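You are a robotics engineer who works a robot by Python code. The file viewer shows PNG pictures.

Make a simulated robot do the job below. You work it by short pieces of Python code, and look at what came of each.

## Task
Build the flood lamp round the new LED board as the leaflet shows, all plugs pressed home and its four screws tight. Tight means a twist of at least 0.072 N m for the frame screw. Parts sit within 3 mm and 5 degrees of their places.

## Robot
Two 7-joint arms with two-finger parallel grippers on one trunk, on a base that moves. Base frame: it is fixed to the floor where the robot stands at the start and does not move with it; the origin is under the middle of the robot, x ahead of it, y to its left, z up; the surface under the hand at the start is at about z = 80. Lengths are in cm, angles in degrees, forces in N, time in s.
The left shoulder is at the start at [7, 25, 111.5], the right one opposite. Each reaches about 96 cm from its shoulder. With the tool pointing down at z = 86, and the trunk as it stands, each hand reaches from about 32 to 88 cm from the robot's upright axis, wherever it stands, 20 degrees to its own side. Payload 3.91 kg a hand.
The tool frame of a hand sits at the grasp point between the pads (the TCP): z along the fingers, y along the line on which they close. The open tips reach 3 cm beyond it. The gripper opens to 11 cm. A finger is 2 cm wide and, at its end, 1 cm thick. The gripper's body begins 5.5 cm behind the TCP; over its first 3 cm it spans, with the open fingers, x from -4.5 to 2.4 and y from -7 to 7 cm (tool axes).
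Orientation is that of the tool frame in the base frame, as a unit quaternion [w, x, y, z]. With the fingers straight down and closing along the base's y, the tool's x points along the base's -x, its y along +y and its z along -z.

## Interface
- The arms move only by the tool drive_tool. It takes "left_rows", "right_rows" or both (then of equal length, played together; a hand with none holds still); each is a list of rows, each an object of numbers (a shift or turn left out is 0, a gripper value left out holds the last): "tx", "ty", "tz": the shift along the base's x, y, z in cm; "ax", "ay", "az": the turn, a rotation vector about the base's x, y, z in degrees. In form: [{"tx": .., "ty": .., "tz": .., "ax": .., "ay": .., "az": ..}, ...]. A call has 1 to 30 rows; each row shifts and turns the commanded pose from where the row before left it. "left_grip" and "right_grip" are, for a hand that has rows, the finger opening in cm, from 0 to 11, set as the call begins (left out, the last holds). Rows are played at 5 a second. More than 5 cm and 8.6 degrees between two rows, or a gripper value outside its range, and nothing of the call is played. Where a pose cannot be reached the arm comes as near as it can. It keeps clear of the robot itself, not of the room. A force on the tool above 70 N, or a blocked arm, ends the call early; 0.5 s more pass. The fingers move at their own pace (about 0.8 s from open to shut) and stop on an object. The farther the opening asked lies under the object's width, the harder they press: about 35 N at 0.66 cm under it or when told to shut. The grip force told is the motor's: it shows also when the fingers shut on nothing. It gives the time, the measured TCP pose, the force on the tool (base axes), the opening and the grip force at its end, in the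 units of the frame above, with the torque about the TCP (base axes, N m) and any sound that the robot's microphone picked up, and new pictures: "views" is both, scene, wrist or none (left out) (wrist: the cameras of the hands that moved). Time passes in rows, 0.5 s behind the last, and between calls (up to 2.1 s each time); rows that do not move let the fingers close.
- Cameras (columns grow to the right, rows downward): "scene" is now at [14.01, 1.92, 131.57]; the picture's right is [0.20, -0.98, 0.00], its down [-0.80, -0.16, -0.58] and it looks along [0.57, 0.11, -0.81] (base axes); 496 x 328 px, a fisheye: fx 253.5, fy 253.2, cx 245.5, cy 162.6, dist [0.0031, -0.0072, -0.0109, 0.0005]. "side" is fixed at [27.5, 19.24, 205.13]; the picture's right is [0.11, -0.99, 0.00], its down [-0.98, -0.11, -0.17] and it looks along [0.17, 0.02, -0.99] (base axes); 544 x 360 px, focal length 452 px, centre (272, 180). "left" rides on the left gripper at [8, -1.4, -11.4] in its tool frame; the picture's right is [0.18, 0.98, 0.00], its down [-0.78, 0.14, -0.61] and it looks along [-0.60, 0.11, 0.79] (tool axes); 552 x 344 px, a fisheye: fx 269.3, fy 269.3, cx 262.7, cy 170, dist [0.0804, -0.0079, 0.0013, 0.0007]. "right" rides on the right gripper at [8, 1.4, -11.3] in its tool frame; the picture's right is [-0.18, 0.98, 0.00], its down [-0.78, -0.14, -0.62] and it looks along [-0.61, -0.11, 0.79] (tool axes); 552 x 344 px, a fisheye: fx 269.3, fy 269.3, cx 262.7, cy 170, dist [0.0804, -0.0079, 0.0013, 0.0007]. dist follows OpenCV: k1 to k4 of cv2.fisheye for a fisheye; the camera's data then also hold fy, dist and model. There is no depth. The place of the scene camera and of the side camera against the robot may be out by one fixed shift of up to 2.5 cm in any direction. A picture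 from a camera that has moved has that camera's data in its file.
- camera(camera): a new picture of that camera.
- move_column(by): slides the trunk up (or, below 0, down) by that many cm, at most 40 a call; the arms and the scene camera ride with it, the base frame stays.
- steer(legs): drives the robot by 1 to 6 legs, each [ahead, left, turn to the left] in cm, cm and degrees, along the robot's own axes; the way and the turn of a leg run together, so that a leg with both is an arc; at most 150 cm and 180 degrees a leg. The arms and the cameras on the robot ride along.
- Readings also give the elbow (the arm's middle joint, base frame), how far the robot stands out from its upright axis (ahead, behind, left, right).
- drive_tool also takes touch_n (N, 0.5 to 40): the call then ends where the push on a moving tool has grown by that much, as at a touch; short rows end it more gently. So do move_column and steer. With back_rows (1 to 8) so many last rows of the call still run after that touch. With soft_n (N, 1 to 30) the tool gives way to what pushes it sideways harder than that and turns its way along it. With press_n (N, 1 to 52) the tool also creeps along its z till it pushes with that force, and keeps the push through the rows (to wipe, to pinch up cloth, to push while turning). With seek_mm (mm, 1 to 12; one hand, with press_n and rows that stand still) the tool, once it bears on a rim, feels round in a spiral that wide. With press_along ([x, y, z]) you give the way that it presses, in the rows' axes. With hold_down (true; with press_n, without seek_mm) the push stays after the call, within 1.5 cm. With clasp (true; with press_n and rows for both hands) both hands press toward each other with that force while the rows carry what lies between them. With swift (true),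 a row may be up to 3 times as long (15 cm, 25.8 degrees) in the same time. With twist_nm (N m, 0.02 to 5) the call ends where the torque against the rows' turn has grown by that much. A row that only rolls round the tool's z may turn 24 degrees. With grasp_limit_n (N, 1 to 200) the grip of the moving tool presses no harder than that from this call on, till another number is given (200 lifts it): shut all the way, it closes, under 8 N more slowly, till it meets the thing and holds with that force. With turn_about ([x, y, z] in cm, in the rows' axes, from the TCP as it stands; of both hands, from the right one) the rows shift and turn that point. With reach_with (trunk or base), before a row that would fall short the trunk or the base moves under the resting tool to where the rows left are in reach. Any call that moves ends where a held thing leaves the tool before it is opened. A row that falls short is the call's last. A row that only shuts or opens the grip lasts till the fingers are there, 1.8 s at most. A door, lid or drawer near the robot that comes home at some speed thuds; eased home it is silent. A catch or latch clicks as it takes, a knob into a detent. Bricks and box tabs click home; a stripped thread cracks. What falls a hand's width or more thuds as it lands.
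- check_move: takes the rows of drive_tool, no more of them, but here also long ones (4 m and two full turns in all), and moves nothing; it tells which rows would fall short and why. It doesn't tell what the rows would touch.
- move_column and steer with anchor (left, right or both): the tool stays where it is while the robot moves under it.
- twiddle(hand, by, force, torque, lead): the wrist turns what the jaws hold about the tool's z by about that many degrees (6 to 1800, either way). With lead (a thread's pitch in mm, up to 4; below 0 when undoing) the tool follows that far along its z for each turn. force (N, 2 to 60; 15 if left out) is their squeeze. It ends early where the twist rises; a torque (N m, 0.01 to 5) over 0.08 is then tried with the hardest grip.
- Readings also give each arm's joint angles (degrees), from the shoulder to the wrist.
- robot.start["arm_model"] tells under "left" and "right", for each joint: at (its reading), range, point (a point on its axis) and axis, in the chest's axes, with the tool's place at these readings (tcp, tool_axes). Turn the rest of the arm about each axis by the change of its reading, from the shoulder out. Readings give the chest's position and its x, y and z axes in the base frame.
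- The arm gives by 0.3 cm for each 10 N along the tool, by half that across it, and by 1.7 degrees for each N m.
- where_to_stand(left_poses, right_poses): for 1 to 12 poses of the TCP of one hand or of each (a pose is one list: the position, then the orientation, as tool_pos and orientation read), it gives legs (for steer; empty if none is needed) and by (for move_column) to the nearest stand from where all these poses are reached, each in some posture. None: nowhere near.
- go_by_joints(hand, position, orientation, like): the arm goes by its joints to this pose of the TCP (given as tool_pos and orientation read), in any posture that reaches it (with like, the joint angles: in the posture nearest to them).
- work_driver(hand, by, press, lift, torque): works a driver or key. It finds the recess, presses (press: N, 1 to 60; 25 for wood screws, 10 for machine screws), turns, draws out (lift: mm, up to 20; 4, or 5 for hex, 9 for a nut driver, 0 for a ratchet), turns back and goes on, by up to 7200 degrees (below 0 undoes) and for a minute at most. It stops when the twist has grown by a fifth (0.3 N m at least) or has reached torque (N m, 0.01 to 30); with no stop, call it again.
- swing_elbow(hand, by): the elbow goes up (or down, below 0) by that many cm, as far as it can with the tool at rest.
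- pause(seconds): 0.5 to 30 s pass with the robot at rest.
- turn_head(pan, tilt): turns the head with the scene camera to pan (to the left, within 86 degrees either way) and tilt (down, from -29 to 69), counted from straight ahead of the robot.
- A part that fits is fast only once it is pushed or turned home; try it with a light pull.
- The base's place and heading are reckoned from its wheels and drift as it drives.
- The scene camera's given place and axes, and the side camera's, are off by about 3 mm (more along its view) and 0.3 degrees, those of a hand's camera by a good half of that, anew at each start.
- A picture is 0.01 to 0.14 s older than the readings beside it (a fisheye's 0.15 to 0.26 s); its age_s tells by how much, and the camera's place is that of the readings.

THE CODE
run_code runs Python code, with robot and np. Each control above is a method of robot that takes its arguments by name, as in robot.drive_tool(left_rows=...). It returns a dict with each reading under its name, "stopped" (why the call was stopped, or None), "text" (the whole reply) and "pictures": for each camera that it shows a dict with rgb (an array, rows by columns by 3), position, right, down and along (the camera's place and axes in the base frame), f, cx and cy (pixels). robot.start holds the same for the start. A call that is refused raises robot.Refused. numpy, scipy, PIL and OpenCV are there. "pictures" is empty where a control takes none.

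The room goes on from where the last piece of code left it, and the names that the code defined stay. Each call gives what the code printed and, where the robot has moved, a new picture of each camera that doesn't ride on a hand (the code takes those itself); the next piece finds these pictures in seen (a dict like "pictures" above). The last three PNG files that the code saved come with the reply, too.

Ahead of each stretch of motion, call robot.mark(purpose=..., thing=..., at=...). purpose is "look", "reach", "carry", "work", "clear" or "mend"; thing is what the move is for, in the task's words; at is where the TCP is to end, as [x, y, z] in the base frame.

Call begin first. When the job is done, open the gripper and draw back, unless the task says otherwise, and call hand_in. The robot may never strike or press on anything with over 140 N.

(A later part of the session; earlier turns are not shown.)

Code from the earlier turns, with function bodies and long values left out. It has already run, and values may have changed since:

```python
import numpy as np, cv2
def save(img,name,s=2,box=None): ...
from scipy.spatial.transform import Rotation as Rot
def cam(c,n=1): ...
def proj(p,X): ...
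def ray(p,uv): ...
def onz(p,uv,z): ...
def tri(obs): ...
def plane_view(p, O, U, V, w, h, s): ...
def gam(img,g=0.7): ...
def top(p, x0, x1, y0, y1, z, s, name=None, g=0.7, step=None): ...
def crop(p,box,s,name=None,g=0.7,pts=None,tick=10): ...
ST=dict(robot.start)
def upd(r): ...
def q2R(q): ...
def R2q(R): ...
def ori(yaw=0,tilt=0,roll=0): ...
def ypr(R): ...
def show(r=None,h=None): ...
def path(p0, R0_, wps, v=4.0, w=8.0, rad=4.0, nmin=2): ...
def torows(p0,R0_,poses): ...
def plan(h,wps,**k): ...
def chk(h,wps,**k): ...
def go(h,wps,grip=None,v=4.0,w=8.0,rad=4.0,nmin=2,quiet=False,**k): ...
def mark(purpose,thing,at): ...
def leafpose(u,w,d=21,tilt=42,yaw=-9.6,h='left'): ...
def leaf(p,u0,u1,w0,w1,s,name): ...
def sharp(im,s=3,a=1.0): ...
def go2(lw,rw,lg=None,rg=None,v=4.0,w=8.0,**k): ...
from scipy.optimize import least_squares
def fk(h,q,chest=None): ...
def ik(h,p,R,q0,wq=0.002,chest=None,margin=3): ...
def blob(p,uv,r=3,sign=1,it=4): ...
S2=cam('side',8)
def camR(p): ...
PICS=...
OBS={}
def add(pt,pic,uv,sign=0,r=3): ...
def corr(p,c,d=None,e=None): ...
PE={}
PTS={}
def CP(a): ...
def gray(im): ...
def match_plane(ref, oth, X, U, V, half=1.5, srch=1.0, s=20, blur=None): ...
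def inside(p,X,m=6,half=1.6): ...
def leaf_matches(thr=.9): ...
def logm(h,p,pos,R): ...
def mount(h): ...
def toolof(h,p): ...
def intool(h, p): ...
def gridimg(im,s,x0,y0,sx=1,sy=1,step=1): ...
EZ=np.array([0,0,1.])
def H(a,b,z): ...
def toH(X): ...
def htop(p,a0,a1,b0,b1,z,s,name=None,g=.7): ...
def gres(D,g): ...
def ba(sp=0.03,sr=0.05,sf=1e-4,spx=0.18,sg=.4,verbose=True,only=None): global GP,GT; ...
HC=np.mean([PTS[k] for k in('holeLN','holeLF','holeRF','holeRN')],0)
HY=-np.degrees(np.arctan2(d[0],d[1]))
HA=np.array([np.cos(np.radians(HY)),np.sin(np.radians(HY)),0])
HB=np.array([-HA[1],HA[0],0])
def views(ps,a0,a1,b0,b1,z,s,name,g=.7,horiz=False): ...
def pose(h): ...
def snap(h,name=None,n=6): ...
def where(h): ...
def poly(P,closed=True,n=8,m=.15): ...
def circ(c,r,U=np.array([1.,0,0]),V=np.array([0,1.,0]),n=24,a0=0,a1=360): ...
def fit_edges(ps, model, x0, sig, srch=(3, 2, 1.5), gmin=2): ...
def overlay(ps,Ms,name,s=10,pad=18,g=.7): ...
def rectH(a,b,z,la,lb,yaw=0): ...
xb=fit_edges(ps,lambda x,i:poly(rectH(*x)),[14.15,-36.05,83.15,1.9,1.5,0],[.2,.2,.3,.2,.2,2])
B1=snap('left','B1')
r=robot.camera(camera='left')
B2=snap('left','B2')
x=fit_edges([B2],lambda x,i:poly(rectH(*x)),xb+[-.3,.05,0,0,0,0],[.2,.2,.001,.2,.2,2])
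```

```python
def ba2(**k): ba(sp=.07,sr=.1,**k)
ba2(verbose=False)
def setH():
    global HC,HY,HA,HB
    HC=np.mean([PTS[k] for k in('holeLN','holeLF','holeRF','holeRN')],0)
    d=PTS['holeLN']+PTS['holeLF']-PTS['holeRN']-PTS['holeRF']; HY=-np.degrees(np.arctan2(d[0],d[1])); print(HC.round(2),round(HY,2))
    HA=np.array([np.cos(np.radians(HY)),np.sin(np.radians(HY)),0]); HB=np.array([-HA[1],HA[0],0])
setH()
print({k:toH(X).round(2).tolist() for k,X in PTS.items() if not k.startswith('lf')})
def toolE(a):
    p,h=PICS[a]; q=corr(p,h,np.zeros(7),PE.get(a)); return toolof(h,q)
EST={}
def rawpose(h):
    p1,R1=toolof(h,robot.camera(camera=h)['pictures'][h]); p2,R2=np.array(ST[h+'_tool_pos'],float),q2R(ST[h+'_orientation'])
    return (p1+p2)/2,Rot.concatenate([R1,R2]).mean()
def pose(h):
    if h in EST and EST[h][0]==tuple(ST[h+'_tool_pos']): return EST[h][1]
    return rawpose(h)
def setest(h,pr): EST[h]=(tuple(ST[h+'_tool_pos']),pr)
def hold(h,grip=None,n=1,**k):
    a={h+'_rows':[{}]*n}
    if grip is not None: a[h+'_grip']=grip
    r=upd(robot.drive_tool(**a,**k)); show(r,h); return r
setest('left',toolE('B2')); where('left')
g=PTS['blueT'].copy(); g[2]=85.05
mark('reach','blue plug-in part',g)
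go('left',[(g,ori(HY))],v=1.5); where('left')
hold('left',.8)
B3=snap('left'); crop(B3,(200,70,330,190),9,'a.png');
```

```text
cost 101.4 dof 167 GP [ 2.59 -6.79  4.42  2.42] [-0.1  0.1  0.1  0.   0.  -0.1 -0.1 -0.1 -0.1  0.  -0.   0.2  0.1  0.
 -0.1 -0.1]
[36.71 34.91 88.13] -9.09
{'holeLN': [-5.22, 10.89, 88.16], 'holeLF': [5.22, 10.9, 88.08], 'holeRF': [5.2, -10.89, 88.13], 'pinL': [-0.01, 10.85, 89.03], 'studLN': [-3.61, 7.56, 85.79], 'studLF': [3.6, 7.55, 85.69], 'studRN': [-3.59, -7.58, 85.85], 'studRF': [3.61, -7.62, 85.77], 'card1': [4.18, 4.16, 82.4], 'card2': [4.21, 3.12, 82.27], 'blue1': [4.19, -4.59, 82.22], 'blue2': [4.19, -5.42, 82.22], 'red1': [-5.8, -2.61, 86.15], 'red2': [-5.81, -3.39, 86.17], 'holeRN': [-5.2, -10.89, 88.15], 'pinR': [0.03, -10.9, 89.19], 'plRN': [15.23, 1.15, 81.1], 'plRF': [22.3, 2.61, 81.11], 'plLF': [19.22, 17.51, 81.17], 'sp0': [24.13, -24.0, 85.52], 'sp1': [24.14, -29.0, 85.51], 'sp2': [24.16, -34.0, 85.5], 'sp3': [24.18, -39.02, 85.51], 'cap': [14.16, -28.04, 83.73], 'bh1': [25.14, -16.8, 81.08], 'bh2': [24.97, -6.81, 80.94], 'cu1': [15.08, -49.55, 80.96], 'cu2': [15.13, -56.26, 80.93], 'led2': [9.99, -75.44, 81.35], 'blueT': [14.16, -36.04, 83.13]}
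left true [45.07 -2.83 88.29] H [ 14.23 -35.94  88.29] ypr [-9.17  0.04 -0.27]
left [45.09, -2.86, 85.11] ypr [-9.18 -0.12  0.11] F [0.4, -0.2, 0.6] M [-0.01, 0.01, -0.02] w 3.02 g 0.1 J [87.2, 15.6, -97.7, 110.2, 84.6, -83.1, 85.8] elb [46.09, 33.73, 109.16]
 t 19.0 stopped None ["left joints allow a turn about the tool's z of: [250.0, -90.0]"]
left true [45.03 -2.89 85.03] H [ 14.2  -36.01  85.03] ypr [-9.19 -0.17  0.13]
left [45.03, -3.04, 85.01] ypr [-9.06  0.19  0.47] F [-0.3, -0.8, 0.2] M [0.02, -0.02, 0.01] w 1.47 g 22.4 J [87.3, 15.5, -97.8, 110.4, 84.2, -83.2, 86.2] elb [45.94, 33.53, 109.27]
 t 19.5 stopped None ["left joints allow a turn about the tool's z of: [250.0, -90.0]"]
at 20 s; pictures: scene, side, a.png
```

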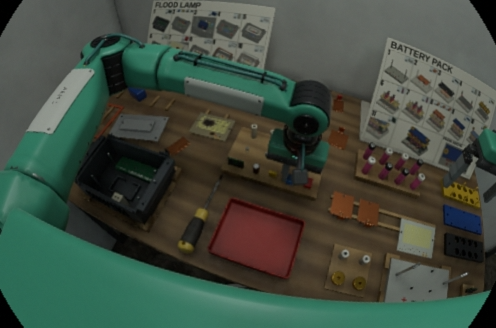

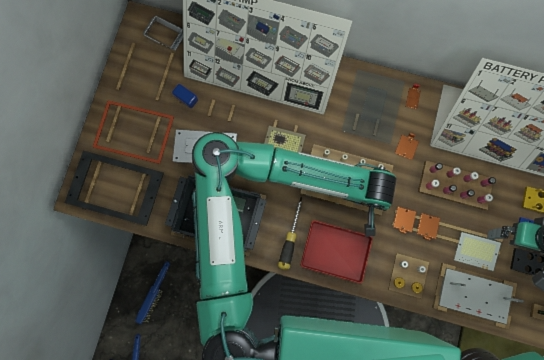

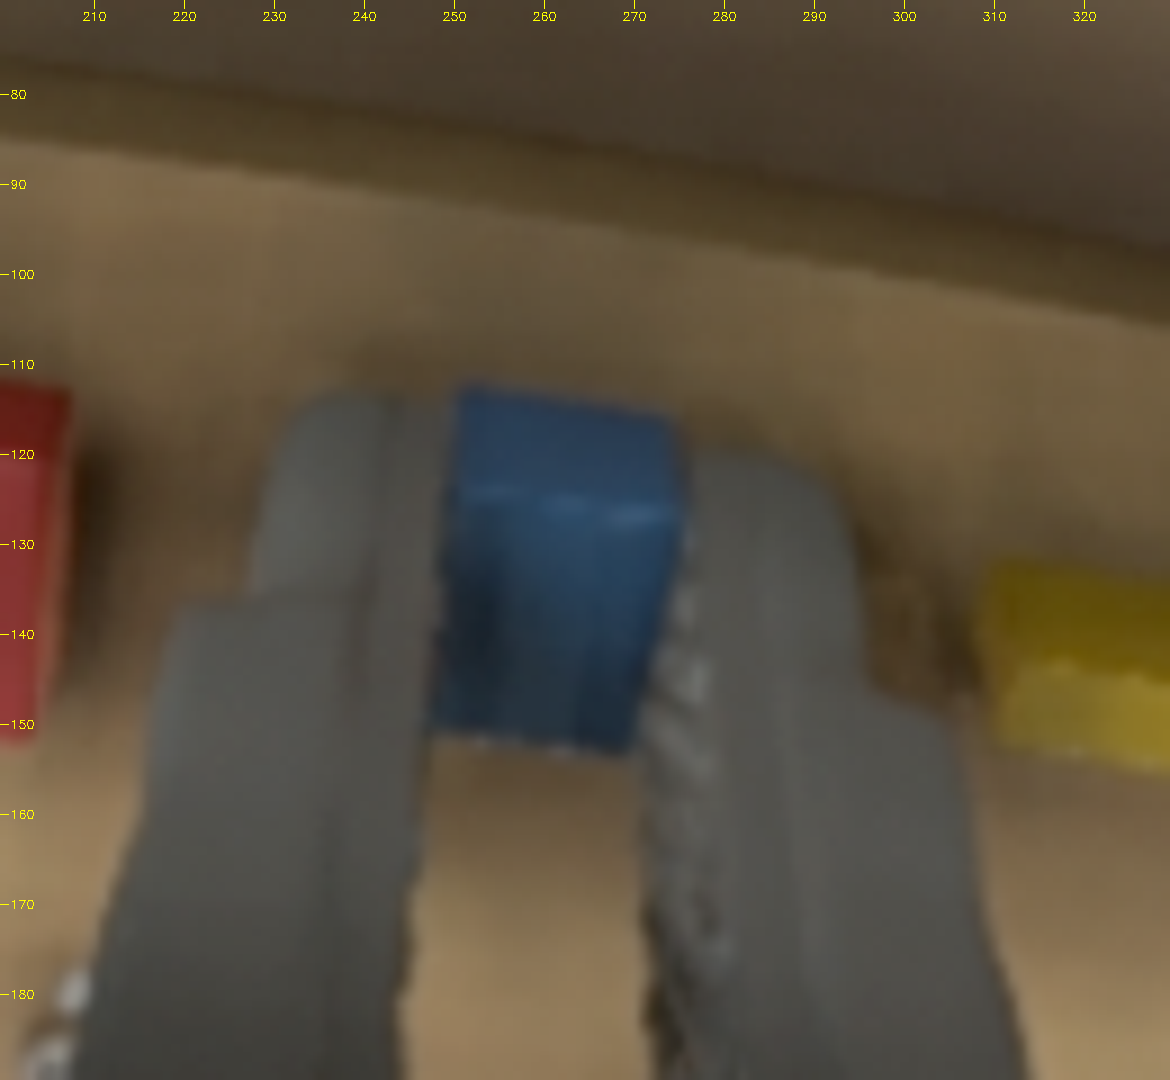

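```python
def tcam(h,p): 
    # p: corrected snap -> camera in the tool frame
    tp,R=p['tool']; Ri=R.inv(); q=dict(p)
    q.update(position=Ri.apply(p['position']-tp),right=Ri.apply(p['right']),down=Ri.apply(p['down']),along=Ri.apply(p['along'])); return q
def rectT(x,y,z,lx,ly,yaw=0):
    c,s=np.cos(np.radians(yaw)),np.sin(np.radians(yaw))
    return np.array([[x+c*i*lx/2-s*j*ly/2,y+s*i*lx/2+c*j*ly/2,z] for i,j in((1,1),(1,-1),(-1,-1),(-1,1))])
def bluemodel(x,i):
    t=rectT(*x[:6]); b=t+[0,0,x[6]]
    return np.concatenate([poly(t),poly(b[:2],False)])
tb=fit_edges([tcam('left',B3)],bluemodel,[0,0,1.9,1.87,1.57,0,1.52],[.2,.2,.001,.1,.1,2,.2])
p0,R0_=pose('left')
hv=H(4.19,-5.0,88.9)
mark('carry','blue plug-in part',H(4.19,-5.0,85.65))
go('left',[(p0+[0,0,1.5],None)],v=1.0,quiet=False)
go('left',[(p0+[0,0,9.5],None),(H(4.19,-5.0,95),ori(HY)),(hv,ori(HY))],rad=3.5)
B4=snap('left','B4'); where('left')
tb2=fit_edges([tcam('left',B4)],bluemodel,tb,[.2,.2,.001,.1,.1,2,.2])
save(gam(B4['rgb']),'a.png',2.5); crop(B4,(200,60,400,170),7,'b.png')
```

```text
fit [ 0.006  0.076  1.9    1.9    1.482 -1.116  1.382] n 39 / 40 rms 0.47
left [45.13, -2.9, 86.76] ypr [-9.06  0.2   0.36] F [0.2, -0.8, 0.4] M [0.06, 0.09, 0.0] w 1.47 g 22.5 J [87.9, 15.7, -97.0, 110.7, 85.0, -83.9, 86.2] elb [46.26, 34.07, 110.07]
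 t 22.8 stopped None ["left joints allow a turn about the tool's z of: [250.0, -90.0]"]
left [39.87, 29.48, 88.84] ypr [-9.18 -0.11 -0.01] F [0.7, -0.6, 0.0] M [-0.04, 0.01, 0.04] w 1.47 g 23.1 J [89.9, 70.5, -96.6, 135.2, 85.3, -85.2, 55.8] elb [22.33, 61.96, 111.02]
 t 26.2 stopped None ["left joints allow a turn about the tool's z of: [220.0, -110.0]"]
left true [39.87 29.55 88.86] H [ 3.97 -4.79 88.86] ypr [-9.14 -0.1  -0.02]
fit [-0.081  0.083  1.9    1.859  1.487 -0.466  1.633] n 39 / 40 rms 0.39
at 26 s; pictures: scene, side, a.png, b.png
```

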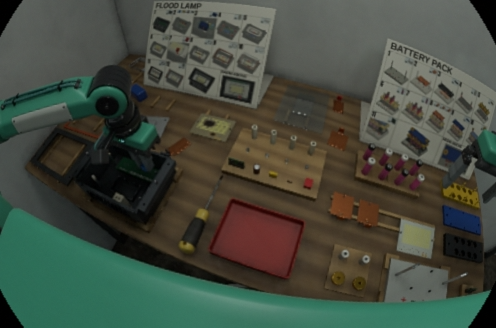

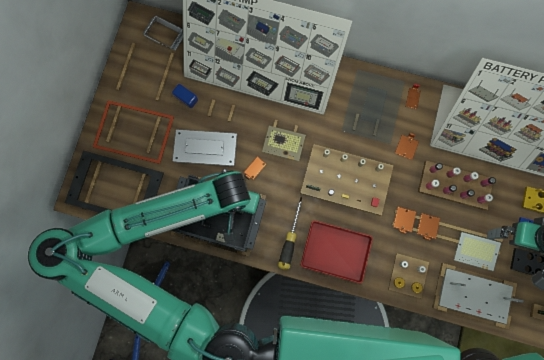

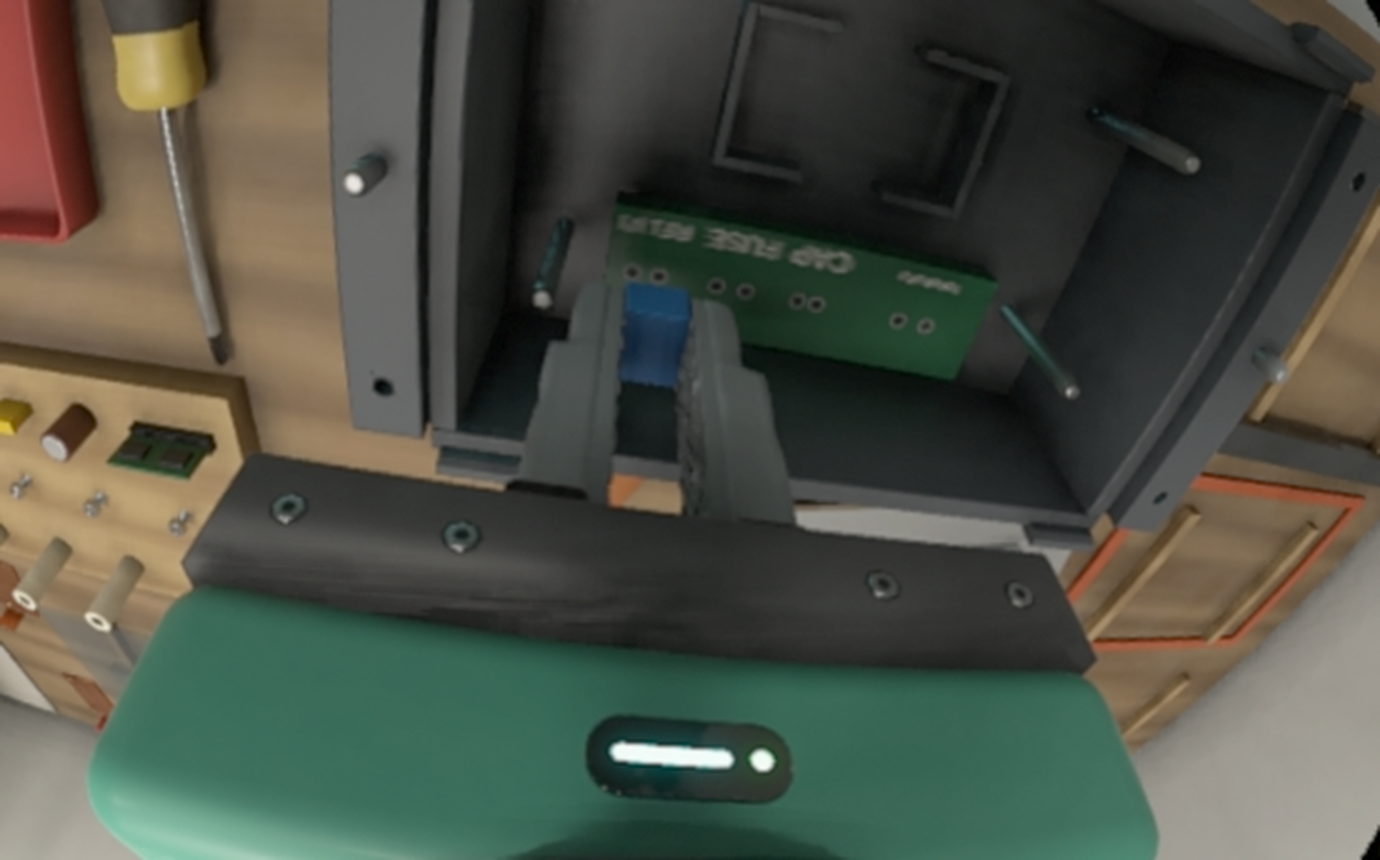

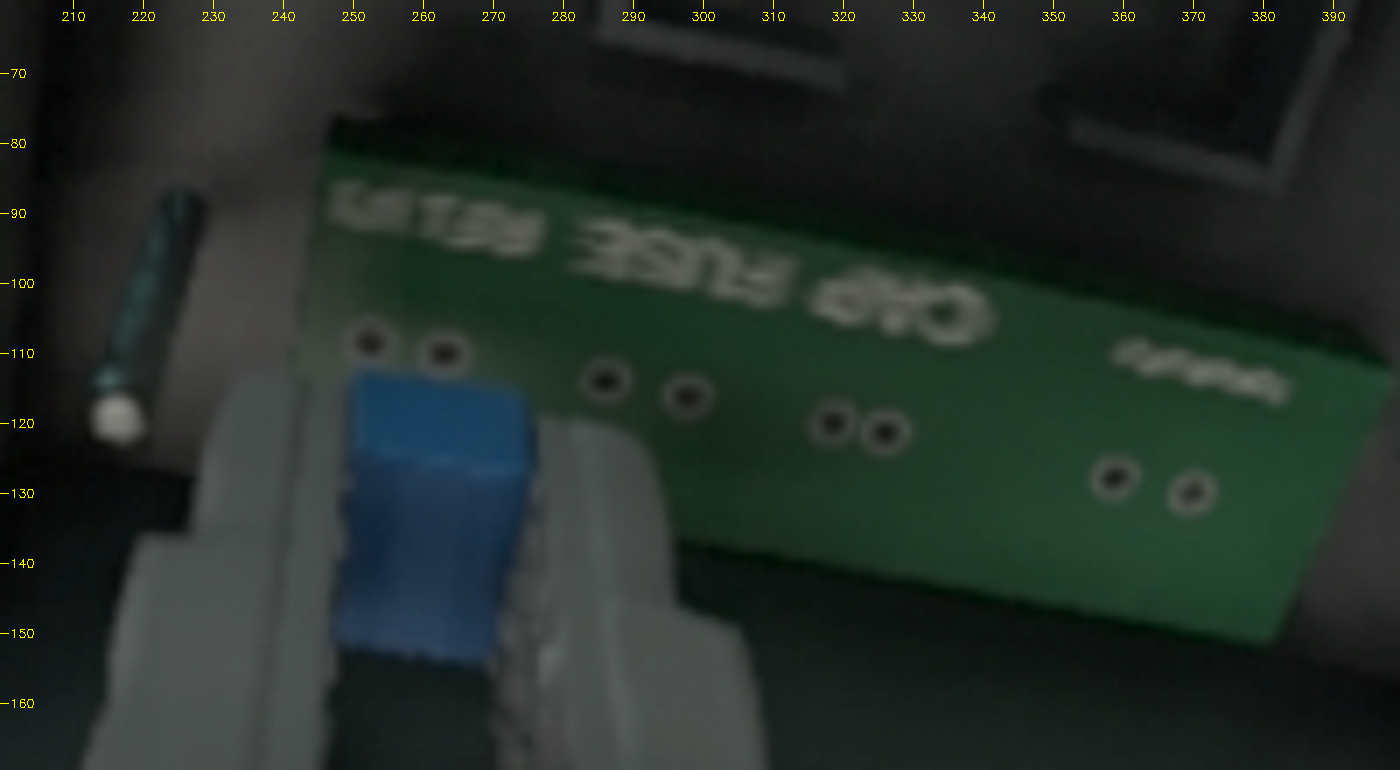

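```python
for k,uv in dict(blue2=(252.5,108.5),blue1=(263.2,110.2),fuse2=(286.2,114),fuse1=(297.8,116),cap2=(318.6,120),cap1=(326,121.3),card2=(358.8,127.8),card1=(369.8,129.8)).items(): add(k,'B4',uv,-1,2)
add('studRF','B4',(216.3,119.2),1,4); add('pinR','B4',(142,73),1,4); add('holeRF','B4',(153,154.5),-1,4); add('studLN','B4',(476.5,65.5),1,3); add('studLF','B4',(428.3,156),1,3); add('holeLN','B4',(543,72.5),-1,3); add('holeLF','B4',(463.7,199),-1,3)
add('sp0','B4',(39,248),-1,3); add('sp1','B4',(9.5,240),-1,2); add('cap','B4',(22.3,178.3),1,6)
add('fuse1','H1',(263,121.7),-1,2); add('fuse2','H1',(261.8,127.5),-1,2)
del OBS['card1']['L0'],OBS['card2']['L0']
ba2(); setH()
print({k:toH(X).round(2).tolist() for k,X in PTS.items() if not k.startswith('lf')})
q=CP('B4'); zb=np.mean([PTS[k][2] for k in('blue1','blue2','fuse1','fuse2','card1','card2')]); print(zb)
for k in('blue2','blue1','fuse2','fuse1','cap2','cap1','card2','card1'): print(k,toH(onz(q,OBS[k]['B4'],zb)).round(3))
setest('left',toolE('B4')); where('left')
```

```text
left [ 0.123  0.03  -0.214  0.02   0.226 -0.051  0.   ] sd [0.036 0.072 0.07  0.071 0.069 0.052 0.   ]
right [ 0.046  0.265 -0.061  0.144 -0.051 -0.118 -0.   ] sd [0.04  0.073 0.071 0.111 0.087 0.062 0.   ]
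side [-0.701  0.327 -0.534 -0.199  0.358 -0.078 -0.   ] sd [0.386 0.442 0.15  0.203 0.174 0.059 0.   ]
scene [0.094 0.871 0.288 0.158 0.123 0.    0.   ] sd [0.221 0.314 0.293 0.32  0.258 0.163 0.   ]
L0 17 rms 0.12 [ 0.01  0.1  -0.07  0.07 -0.   -0.01] []
H1 44 rms 0.11 [ 0.04 -0.03  0.11  0.02 -0.    0.11] []
T1 9 rms 0.17 [-0.07  0.05 -0.05  0.04 -0.02 -0.07] []
LF1 15 rms 0.03 [-0.02 -0.   -0.05  0.03  0.04 -0.02] []
LF2 28 rms 0.06 [-0.03  0.01 -0.01 -0.14  0.02 -0.01] []
R0 34 rms 0.08 [-0.03  0.03 -0.01  0.11  0.01  0.01] []
RL1 8 rms 0.14 [ 0.02 -0.05 -0.04 -0.08  0.06 -0.03] []
S2 18 rms 0.17 [-0.  0.  0. -0.  0.  0.] []
C2 4 rms 0.09 [-0.   -0.   -0.   -0.01 -0.01 -0.01] []
B2 7 rms 0.06 [ 0.09 -0.06  0.11  0.09 -0.12 -0.2 ] []
B4 16 rms 7.78 [-0.02 -0.05  0.01 -0.02 -0.01  0.14] [('sp0', [32.4, 6.9]), ('sp1', [28.1, 6.7]), ('cap', [-0.3, -1.5])]
cost 1394.3 dof 193 GP [ 2.62 -6.81  4.37  2.4 ] [-0.1  0.1  0.1 -0.   0.  -0.1 -0.1 -0.1 -0.   0.1  0.   0.2  0.1 -0.
 -0.1 -0.1]
[36.71 35.   88.31] -8.96
{'holeLN': [-5.17, 10.82, 88.3], 'holeLF': [5.17, 10.83, 88.31], 'holeRF': [5.18, -10.81, 88.31], 'pinL': [0.02, 10.78, 89.21], 'studLN': [-3.56, 7.52, 85.97], 'studLF': [3.61, 7.5, 85.89], 'studRN': [-3.57, -7.52, 86.03], 'studRF': [3.6, -7.55, 86.01], 'card1': [4.18, 4.08, 82.41], 'card2': [4.19, 3.09, 82.4], 'blue1': [4.18, -4.56, 82.45], 'blue2': [4.17, -5.35, 82.49], 'red1': [-5.76, -2.59, 86.34], 'red2': [-5.76, -3.36, 86.36], 'holeRN': [-5.18, -10.84, 88.3], 'pinR': [0.06, -10.82, 89.28], 'plRN': [15.26, 1.06, 81.08], 'plRF': [22.34, 2.5, 81.08], 'plLF': [19.29, 17.42, 81.13], 'sp0': [24.12, -24.18, 85.36], 'sp1': [24.11, -29.18, 85.39], 'sp2': [24.12, -34.18, 85.4], 'sp3': [24.12, -39.22, 85.43], 'cap': [14.16, -28.11, 83.65], 'bh1': [25.15, -16.95, 80.99],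 'bh2': [24.98, -6.97, 80.92], 'cu1': [14.97, -49.72, 80.92], 'cu2': [14.99, -56.44, 80.91], 'led2': [9.68, -75.46, 81.89], 'blueT': [14.12, -36.17, 83.03], 'fuse2': [4.18, -2.84, 82.47], 'fuse1': [4.2, -1.93, 82.45]}
82.4432981491431
blue2 [ 4.198 -5.351 82.443]
blue1 [ 4.189 -4.564 82.443]
fuse2 [ 4.19  -2.835 82.443]
fuse1 [ 4.206 -1.932 82.443]
cap2 [ 4.193 -0.304 82.443]
cap1 [ 4.194  0.302 82.443]
card2 [ 4.173  3.066 82.443]
card1 [ 4.159  4.06  82.443]
left true [39.85 29.58 88.88] H [ 3.95 -4.86 88.88] ypr [-8.97 -0.08 -0.04]
at 26 s; pictures: none, as the robot has not moved
```

```python
OBS['sp2']['B4']=OBS['sp1'].pop('B4'); OBS['sp1']['B4']=OBS['sp0'].pop('B4')
ba2(); setH()
print({k:toH(X).round(2).tolist() for k,X in PTS.items() if not k.startswith('lf')})
q=CP('B4'); zb=np.mean([PTS[k][2] for k in('blue1','blue2','fuse1','fuse2','card1','card2')]); print(zb)
for k in('blue2','blue1','fuse2','fuse1','cap2','cap1','card2','card1'): print(k,toH(onz(q,OBS[k]['B4'],zb)).round(3))
setest('left',toolE('B4')); where('left')
B4=corr(*PICS['B4']); B4['tool']=toolof('left',PICS['B4'][0])
tb2=fit_edges([tcam('left',B4)],bluemodel,tb,[.2,.2,.001,.1,.1,2,.2])
overlay([tcam('left',B4)],[bluemodel(tb2,0)],'a.png',s=14)
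```

```text
left [ 0.112  0.017 -0.236  0.01   0.195 -0.023  0.   ] sd [0.036 0.071 0.07  0.071 0.067 0.051 0.   ]
right [ 0.063  0.253 -0.079  0.119 -0.035 -0.121 -0.   ] sd [0.039 0.073 0.071 0.11  0.086 0.062 0.   ]
side [-0.314  0.689 -0.439 -0.041  0.188 -0.12   0.   ] sd [0.378 0.434 0.148 0.201 0.17  0.058 0.   ]
scene [0.26  0.942 0.128 0.086 0.137 0.139 0.   ] sd [0.219 0.315 0.293 0.319 0.257 0.16  0.   ]
L0 17 rms 0.09 [-0.02  0.1  -0.03  0.09  0.   -0.02] []
H1 44 rms 0.09 [ 0.06 -0.04  0.08  0.   -0.04  0.09] []
T1 9 rms 0.07 [-0.04  0.05 -0.02  0.02  0.03 -0.04] []
LF1 15 rms 0.03 [-0.03 -0.   -0.03 -0.    0.04 -0.01] []
LF2 28 rms 0.06 [-0.04  0.02  0.01 -0.17  0.01  0.  ] []
R0 34 rms 0.07 [-0.02  0.05 -0.02  0.09  0.03 -0.  ] []
RL1 8 rms 0.1 [ 0.01 -0.05 -0.02 -0.07  0.03 -0.01] []
S2 18 rms 0.13 [-0.  0.  0. -0.  0.  0.] []
C2 4 rms 0.1 [-0.   -0.   -0.   -0.   -0.01 -0.02] []
B2 7 rms 0.07 [ 0.11 -0.03  0.08  0.13 -0.15 -0.14] []
B4 16 rms 0.06 [-0.03 -0.09 -0.04 -0.01  0.07 -0.02] []
cost 112.4 dof 193 GP [ 2.55 -6.74  4.44  2.43] [-0.1  0.2  0.1  0.   0.  -0.1 -0.1 -0.2 -0.   0.   0.   0.2  0.1 -0.
 -0.1 -0.1]
[36.71 34.95 88.2 ] -9.05
{'holeLN': [-5.19, 10.87, 88.23], 'holeLF': [5.19, 10.88, 88.2], 'holeRF': [5.2, -10.88, 88.17], 'pinL': [0.01, 10.83, 89.11], 'studLN': [-3.58, 7.56, 85.88], 'studLF': [3.62, 7.53, 85.78], 'studRN': [-3.58, -7.55, 85.91], 'studRF': [3.61, -7.58, 85.86], 'card1': [4.19, 4.1, 82.27], 'card2': [4.2, 3.1, 82.26], 'blue1': [4.19, -4.58, 82.28], 'blue2': [4.18, -5.38, 82.33], 'red1': [-5.78, -2.6, 86.22], 'red2': [-5.79, -3.37, 86.23], 'holeRN': [-5.2, -10.87, 88.19], 'pinR': [0.03, -10.87, 89.17], 'plRN': [15.24, 1.12, 81.1], 'plRF': [22.31, 2.57, 81.11], 'plLF': [19.24, 17.48, 81.17], 'sp0': [24.12, -24.04, 85.5], 'sp1':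 [24.12, -29.05, 85.47], 'sp2': [24.14, -34.05, 85.47], 'sp3': [24.15, -39.07, 85.47], 'cap': [14.15, -28.06, 83.71], 'bh1': [25.14, -16.84, 81.06], 'bh2': [24.98, -6.85, 80.93], 'cu1': [15.03, -49.59, 80.94], 'cu2': [15.07, -56.31, 80.91], 'led2': [9.88, -75.45, 81.49], 'blueT': [14.14, -36.08, 83.09], 'fuse2': [4.18, -2.85, 82.31], 'fuse1': [4.2, -1.94, 82.3]}
82.29352882654678
blue2 [ 4.196 -5.375 82.294]
blue1 [ 4.189 -4.584 82.294]
fuse2 [ 4.193 -2.845 82.294]
fuse1 [ 4.21  -1.937 82.294]
cap2 [ 4.2   -0.3   82.294]
cap1 [ 4.203  0.31  82.294]
card2 [ 4.186  3.09  82.294]
card1 [ 4.174  4.09  82.294]
left true [39.82 29.52 88.82] H [ 3.93 -4.87 88.82] ypr [-9.13 -0.16 -0.04]
fit [-0.065  0.076  1.9    1.855  1.484 -0.482  1.633] n 39 / 40 rms 0.39
at 26 s; pictures: a.png
```

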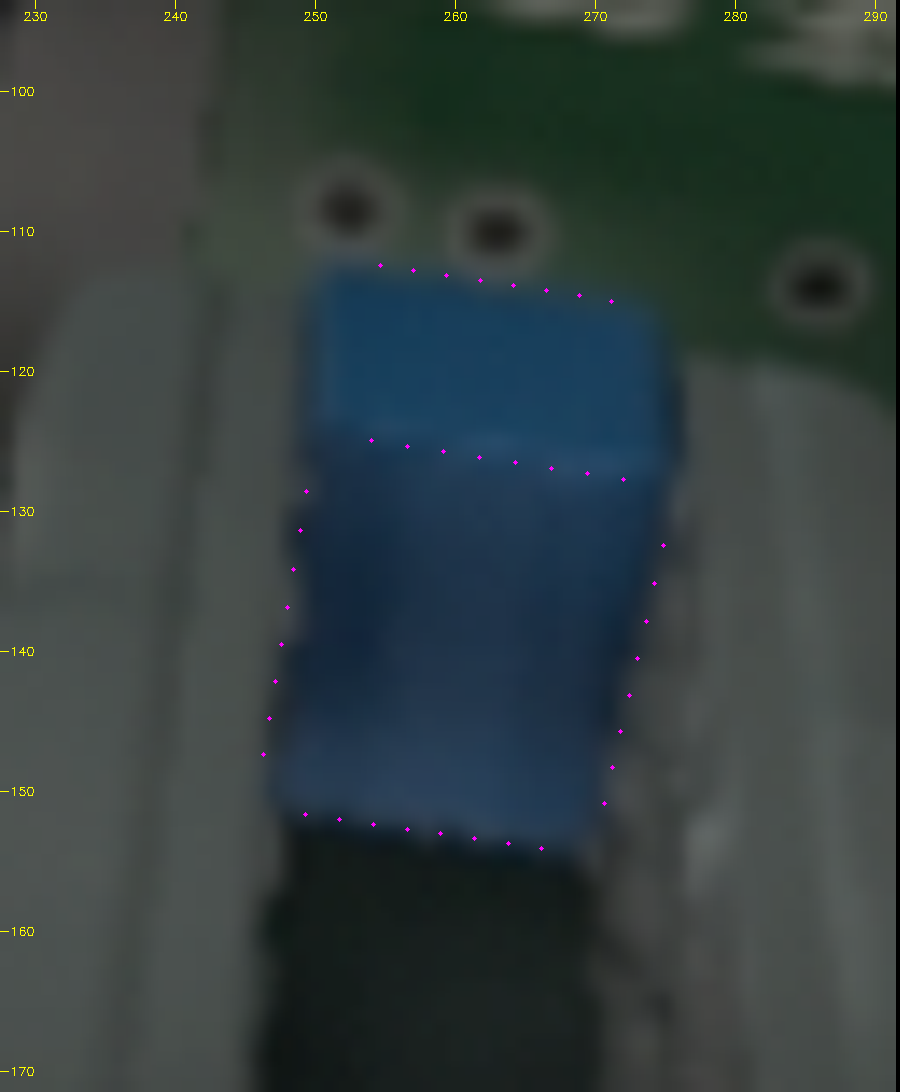

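```python
for k,b in (('cap2',-.3),('cap1',.31)): PTS[k]=H(4.2,b,82.29)
FEAT={'holeLN':(-1,.2),'holeLF':(-1,.2),'holeRF':(-1,.2),'holeRN':(-1,.2),'pinL':(1,.2),'pinR':(1,.2),'studLN':(1,.18),'studLF':(1,.18),'studRN':(1,.18),'studRF':(1,.18)}
for k in('blue1','blue2','fuse1','fuse2','cap1','cap2','card1','card2'): FEAT[k]=(-1,.11)
def findblob(p,X,sign,rc,win=5):
    uv=proj(p,X); h,w=p['rgb'].shape[:2]
    if not(6<uv[0]<w-7 and 6<uv[1]<h-7): return None
    rp=max(rc*p['f']/np.linalg.norm(X-p['position']),1.3)
    g=np.log(gray(p['rgb'])+8)*sign; s=rp/1.3
    d=cv2.GaussianBlur(g,(0,0),s)-cv2.GaussianBlur(g,(0,0),1.7*s)
    u0,v0=int(round(uv[0])),int(round(uv[1])); a=max(u0-win,0); b=max(v0-win,0)
    W=d[b:v0+win+1,a:u0+win+1]; i,j=np.unravel_index(W.argmax(),W.shape)
    if W[i,j]<.04 or i in(0,W.shape[0]-1) or j in(0,W.shape[1]-1): return None
    di=(W[i-1,j]-W[i+1,j])/(2*(W[i-1,j]-2*W[i,j]+W[i+1,j])); dj=(W[i,j-1]-W[i,j+1])/(2*(W[i,j-1]-2*W[i,j]+W[i,j+1]))
    return np.array([a+j+dj,b+i+di])
def resect(name,keys=None,extra=None,draw=None):
    p,h=PICS[name]; keys=keys or list(FEAT); e=np.zeros(6)
    for win in(5,3):
        q=corr(p,h,e=e); ob=[(k,PTS[k],findblob(q,PTS[k],*FEAT[k],win=win)) for k in keys]; ob=[o for o in ob if o[2] is not None]+(extra or [])
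        X=np.array([o[1] for o in ob]); U=np.array([o[2] for o in ob])
        # coarse: most-agreed shift
        d=U-proj(q,X); 
        if win==5:
            sc=[(np.linalg.norm(d-x,axis=1)<1.6).sum() for x in d]; ok=np.linalg.norm(d-d[np.argmax(sc)],axis=1)<2.2
        else: ok=np.linalg.norm(d,axis=1)<1.0
        f=lambda e:np.r_[((proj(corr(p,h,e=e),X[ok])-U[ok])/.25).ravel(),e/np.array([.08]*3+[.12]*3)]
        e=least_squares(f,e,loss='soft_l1').x
    PE[name]=e; r=proj(corr(p,h,e=e),X[ok])-U[ok]
    print('resect',name,[o[0] for o,k in zip(ob,ok) if k],'rms',np.sqrt((r**2).mean()).round(2),e.round(2))
    q=CP(name); q['tool']=toolE(name); setest(h,q['tool']); where(h); return q
tgt=H(4.16,-5.055,86.75)
go('left',[(tgt,ori(HY))],v=1.2)
B5=snap('left','B5'); q=resect('B5')
crop(B5,(200,60,400,170),7,'b.png');
```

```text
left [40.1, 29.09, 86.87] ypr [-9.18 -0.11 -0.01] F [0.6, 0.0, 0.3] M [0.01, 0.0, -0.01] w 1.47 g 21.7 J [87.5, 69.4, -97.7, 134.5, 82.3, -83.4, 56.4] elb [22.53, 61.75, 110.57]
 t 27.3 stopped None ["left joints allow a turn about the tool's z of: [230.0, -110.0]"]
resect B5 ['holeLF', 'holeRF', 'pinL', 'pinR', 'studLN', 'studLF', 'studRF', 'fuse1', 'fuse2', 'cap1', 'cap2', 'card1', 'card2'] rms 0.26 [-0.08  0.06  0.11 -0.06  0.04  0.02]
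left true [40.04 29.18 86.92] H [ 4.2  -5.18 86.92] ypr [-9.09 -0.11 -0.11]
at 27 s; pictures: scene, side, b.png
```

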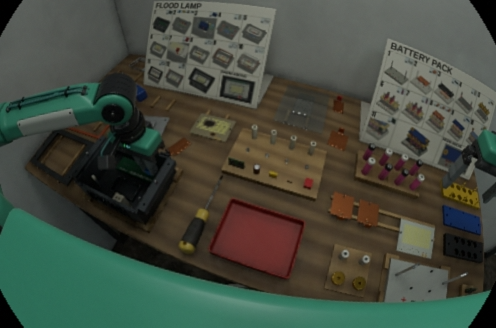

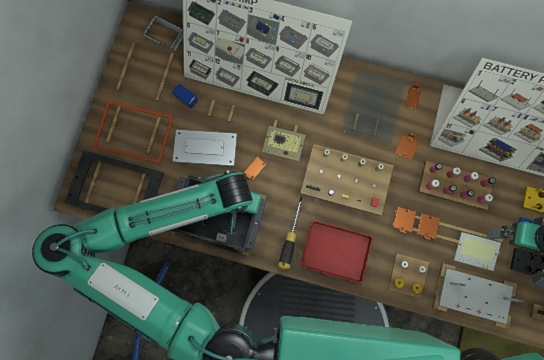

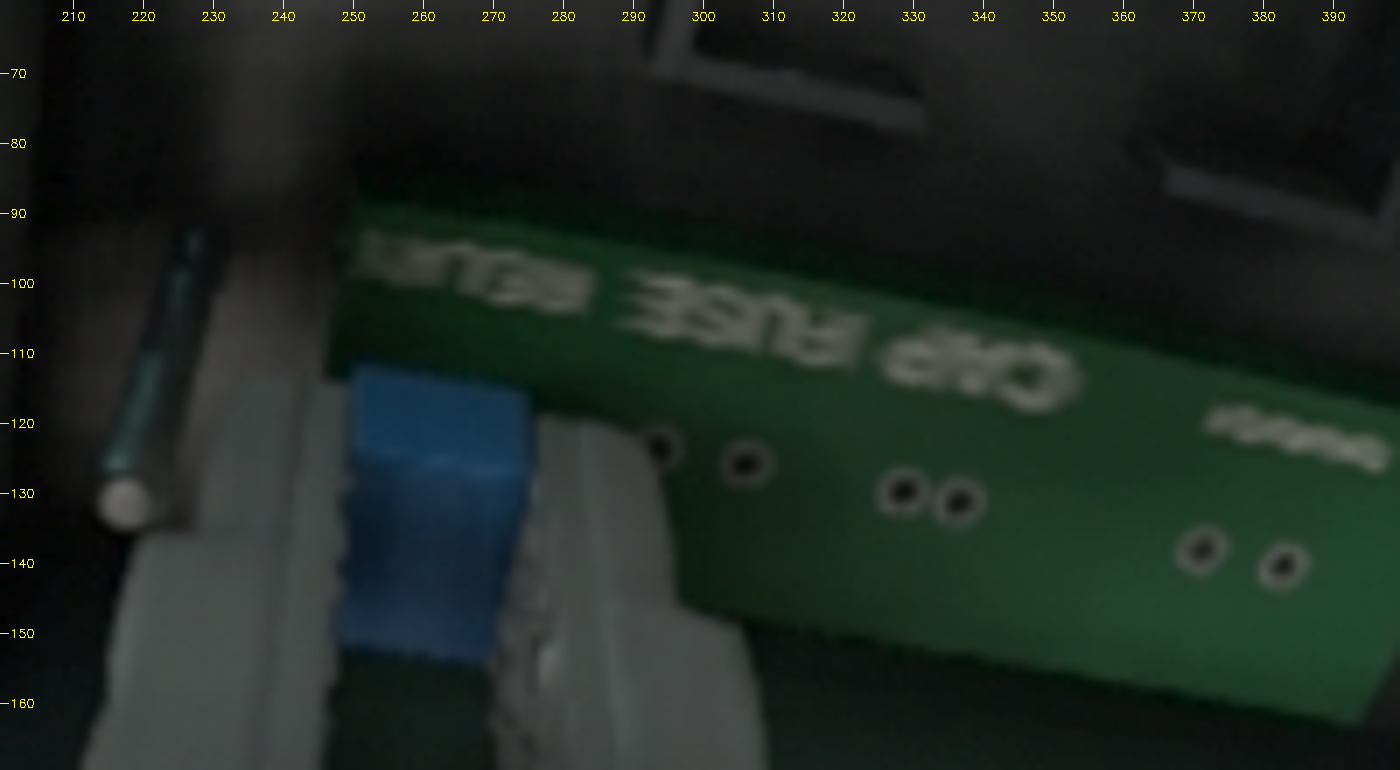

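```python
def rel(h,steps,grip=None,quiet=False,**k):
    rows=[dict(tx=float(s[0]),ty=float(s[1]),tz=float(s[2]),**({} if len(s)==3 else dict(ax=float(s[3]),ay=float(s[4]),az=float(s[5])))) for s in steps]
    a={h+'_rows':rows}
    if grip is not None: a[h+'_grip']=grip
    r=upd(robot.drive_tool(**a,**k))
    if not quiet: show(r,h)
    return r
def dH(a,b,z): return a*HA+b*HB+z*EZ
mark('work','blue plug-in part',H(4.16,-5.055,85.74))
r=rel('left',[dH(-.04,.11,-.25)]+[dH(0,0,-.2)]*6,touch_n=4)
B6=snap('left','B6'); q=resect('B6')
crop(B6,(200,60,400,170),7,'b.png');
```

```text
left [40.22, 29.23, 86.12] ypr [-9.18 -0.01  0.11] F [0.3, 1.3, -2.4] M [0.03, -0.02, -0.01] w 1.47 g 22.0 J [86.6, 69.5, -98.0, 134.2, 81.3, -82.8, 56.2] elb [22.62, 61.84, 110.31]
 t 28.8 stopped stopped in row 5 (left hand): the force on the tool changed by as much as was asked; the commanded pose now lies on the row's line, as far along as the tool got ["left joints allow a turn about the tool's z of: [230.0, -110.0]", "stopped in row 5 (left hand): the force on the tool changed by as much as was asked; the commanded pose now lies on the row's line, as far along as the tool got"]
resect B6 ['holeLF', 'holeRF', 'pinL', 'pinR', 'studLF', 'studRF', 'fuse1', 'cap1', 'cap2', 'card1', 'card2'] rms 0.23 [ 0.06  0.04  0.08 -0.18  0.09  0.06]
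left true [40.13 29.33 86.13] H [ 4.26 -5.01 86.13] ypr [-9.1  -0.09 -0.11]
at 29 s; pictures: scene, side, b.png
```

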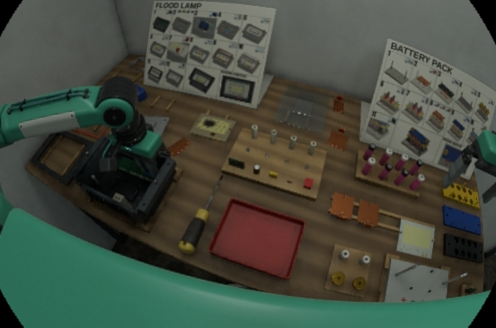

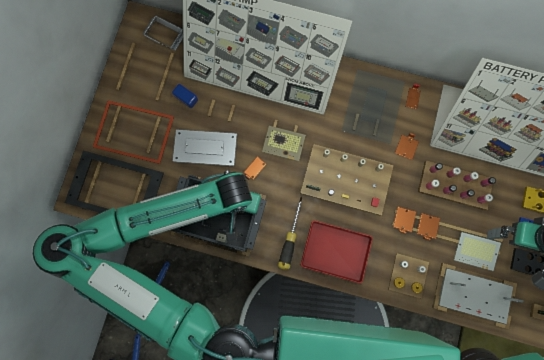

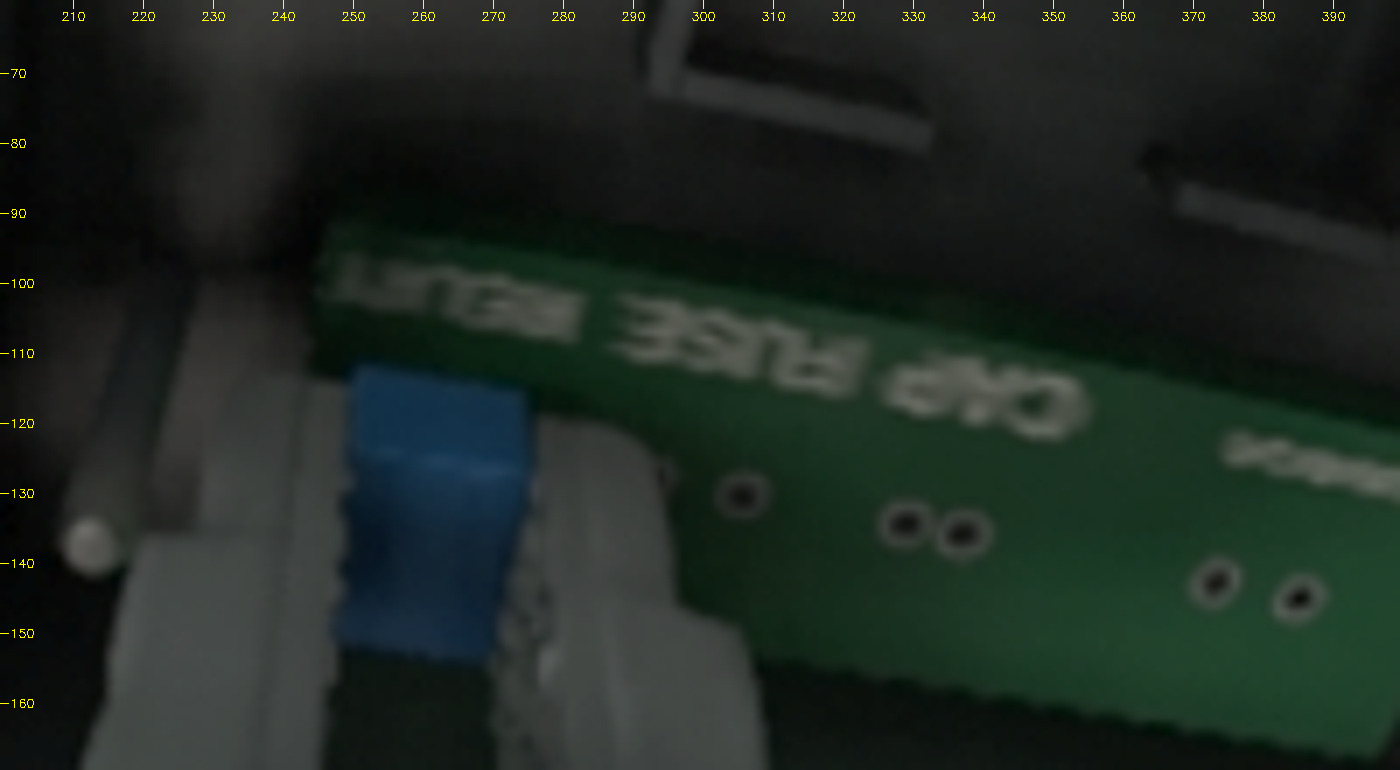

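```python
r=hold('left',n=3,press_n=18,seek_mm=2)
B7=snap('left','B7'); q=resect('B7')
tb3=fit_edges([tcam('left',B7)],bluemodel,tb2,[.2,.2,.001,.1,.1,2,.2])
crop(B7,(200,60,400,170),7,'b.png');
```

```text
left [40.18, 29.17, 85.64] ypr [-9.18 -0.   -0.  ] F [-0.8, -0.9, 0.8] M [-0.03, 0.0, 0.01] w 1.47 g 22.4 J [85.6, 69.5, -97.9, 133.9, 80.5, -82.3, 56.0] elb [22.85, 61.7, 109.78]
 t 32.4 stopped stopped in row 3 (left hand): it sank and bears again, or is held from two sides; the commanded pose is now the measured one ["left joints allow a turn about the tool's z of: [230.0, -110.0]", 'the left tool went since the first touch: [0.05, 0.03, -0.48]', 'heard: snap', 'stopped in row 3 (left hand): it sank and bears again, or is held from two sides; the commanded pose is now the measured one']
resect B7 ['holeLF', 'holeRF', 'studLF', 'studRF', 'fuse1', 'cap1', 'cap2', 'card1', 'card2'] rms 0.16 [-0.07 -0.01  0.01  0.2   0.02  0.06]
left true [40.17 29.34 85.51] H [ 4.3  -4.99 85.51] ypr [-9.05 -0.14  0.06]
fit [-0.041  0.077  1.9    1.881  1.473 -0.358  1.518] n 40 / 40 rms 0.58
at 32 s; pictures: scene, side, b.png
```

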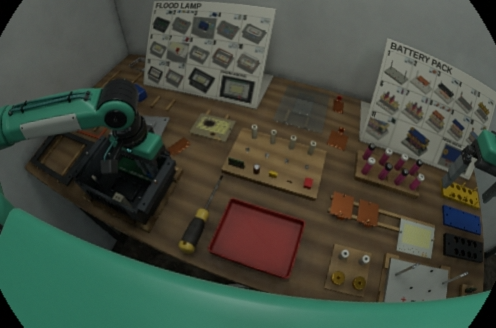

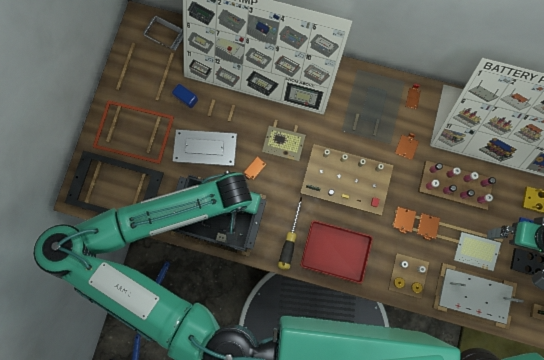

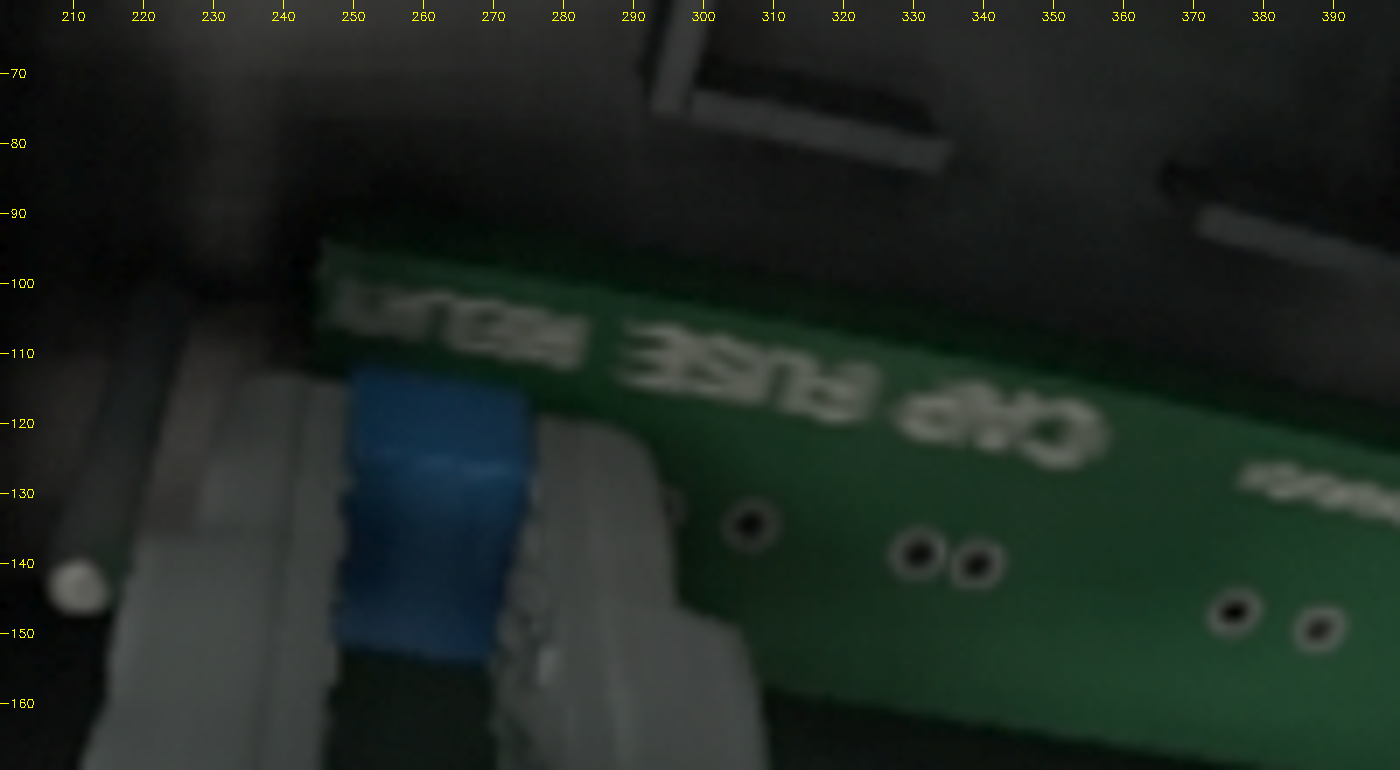

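```python
mark('clear','blue plug-in part',H(4.25,-5,93))
hold('left',2.1)
p0,_=pose('left')
mark('reach','yellow fuse',H(14.14,-32.08,85.0))
go('left',[(p0+[0,0,9],None),(H(14.14,-32.08,94),ori(HY-80)),(H(14.14,-32.08,88.2),ori(HY-90))],rad=3)
Y1=snap('left','Y1'); where('left')
x=fit_edges([Y1],lambda x,i:poly(rectH(*x)),[14.14,-32.08,83.1,.69,1.87,0],[.2,.2,.001,.05,.05,2],srch=(4,2,1.5))
overlay([Y1],[poly(rectH(*x))],'a.png',pad=45)
save(gam(Y1['rgb']),'b.png',2.5)
```

```text
left [40.36, 29.36, 85.44] ypr [-9.18 -0.   -0.  ] F [0.8, 1.7, 1.7] M [-0.04, -0.02, -0.02] w 2.01 g 0.1 J [85.5, 69.5, -98.0, 133.9, 80.3, -82.3, 55.9] elb [22.85, 61.7, 109.78]
 t 33.1 stopped None ["left joints allow a turn about the tool's z of: [230.0, -110.0]"]
left [45.45, 1.03, 88.29] ypr [-9.908e+01 -7.000e-02 -9.000e-02] F [-0.3, 0.3, 0.4] M [0.0, 0.02, -0.05] w 2.08 g 0.0 J [87.9, 21.9, -94.7, 114.1, 85.9, -85.7, -6.5] elb [44.81, 38.11, 110.18]
 t 37.2 stopped None ["left joints allow a turn about the tool's z of: [160.0, -180.0]"]
left true [45.46  1.05 88.22] H [ 13.97 -32.1   88.22] ypr [-9.902e+01 -1.000e-02 -1.100e-01]
fit [ 13.982 -31.903  83.1     0.718   1.885   0.56 ] n 32 / 32 rms 0.32
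at 37 s; pictures: scene, side, a.png, b.png
```

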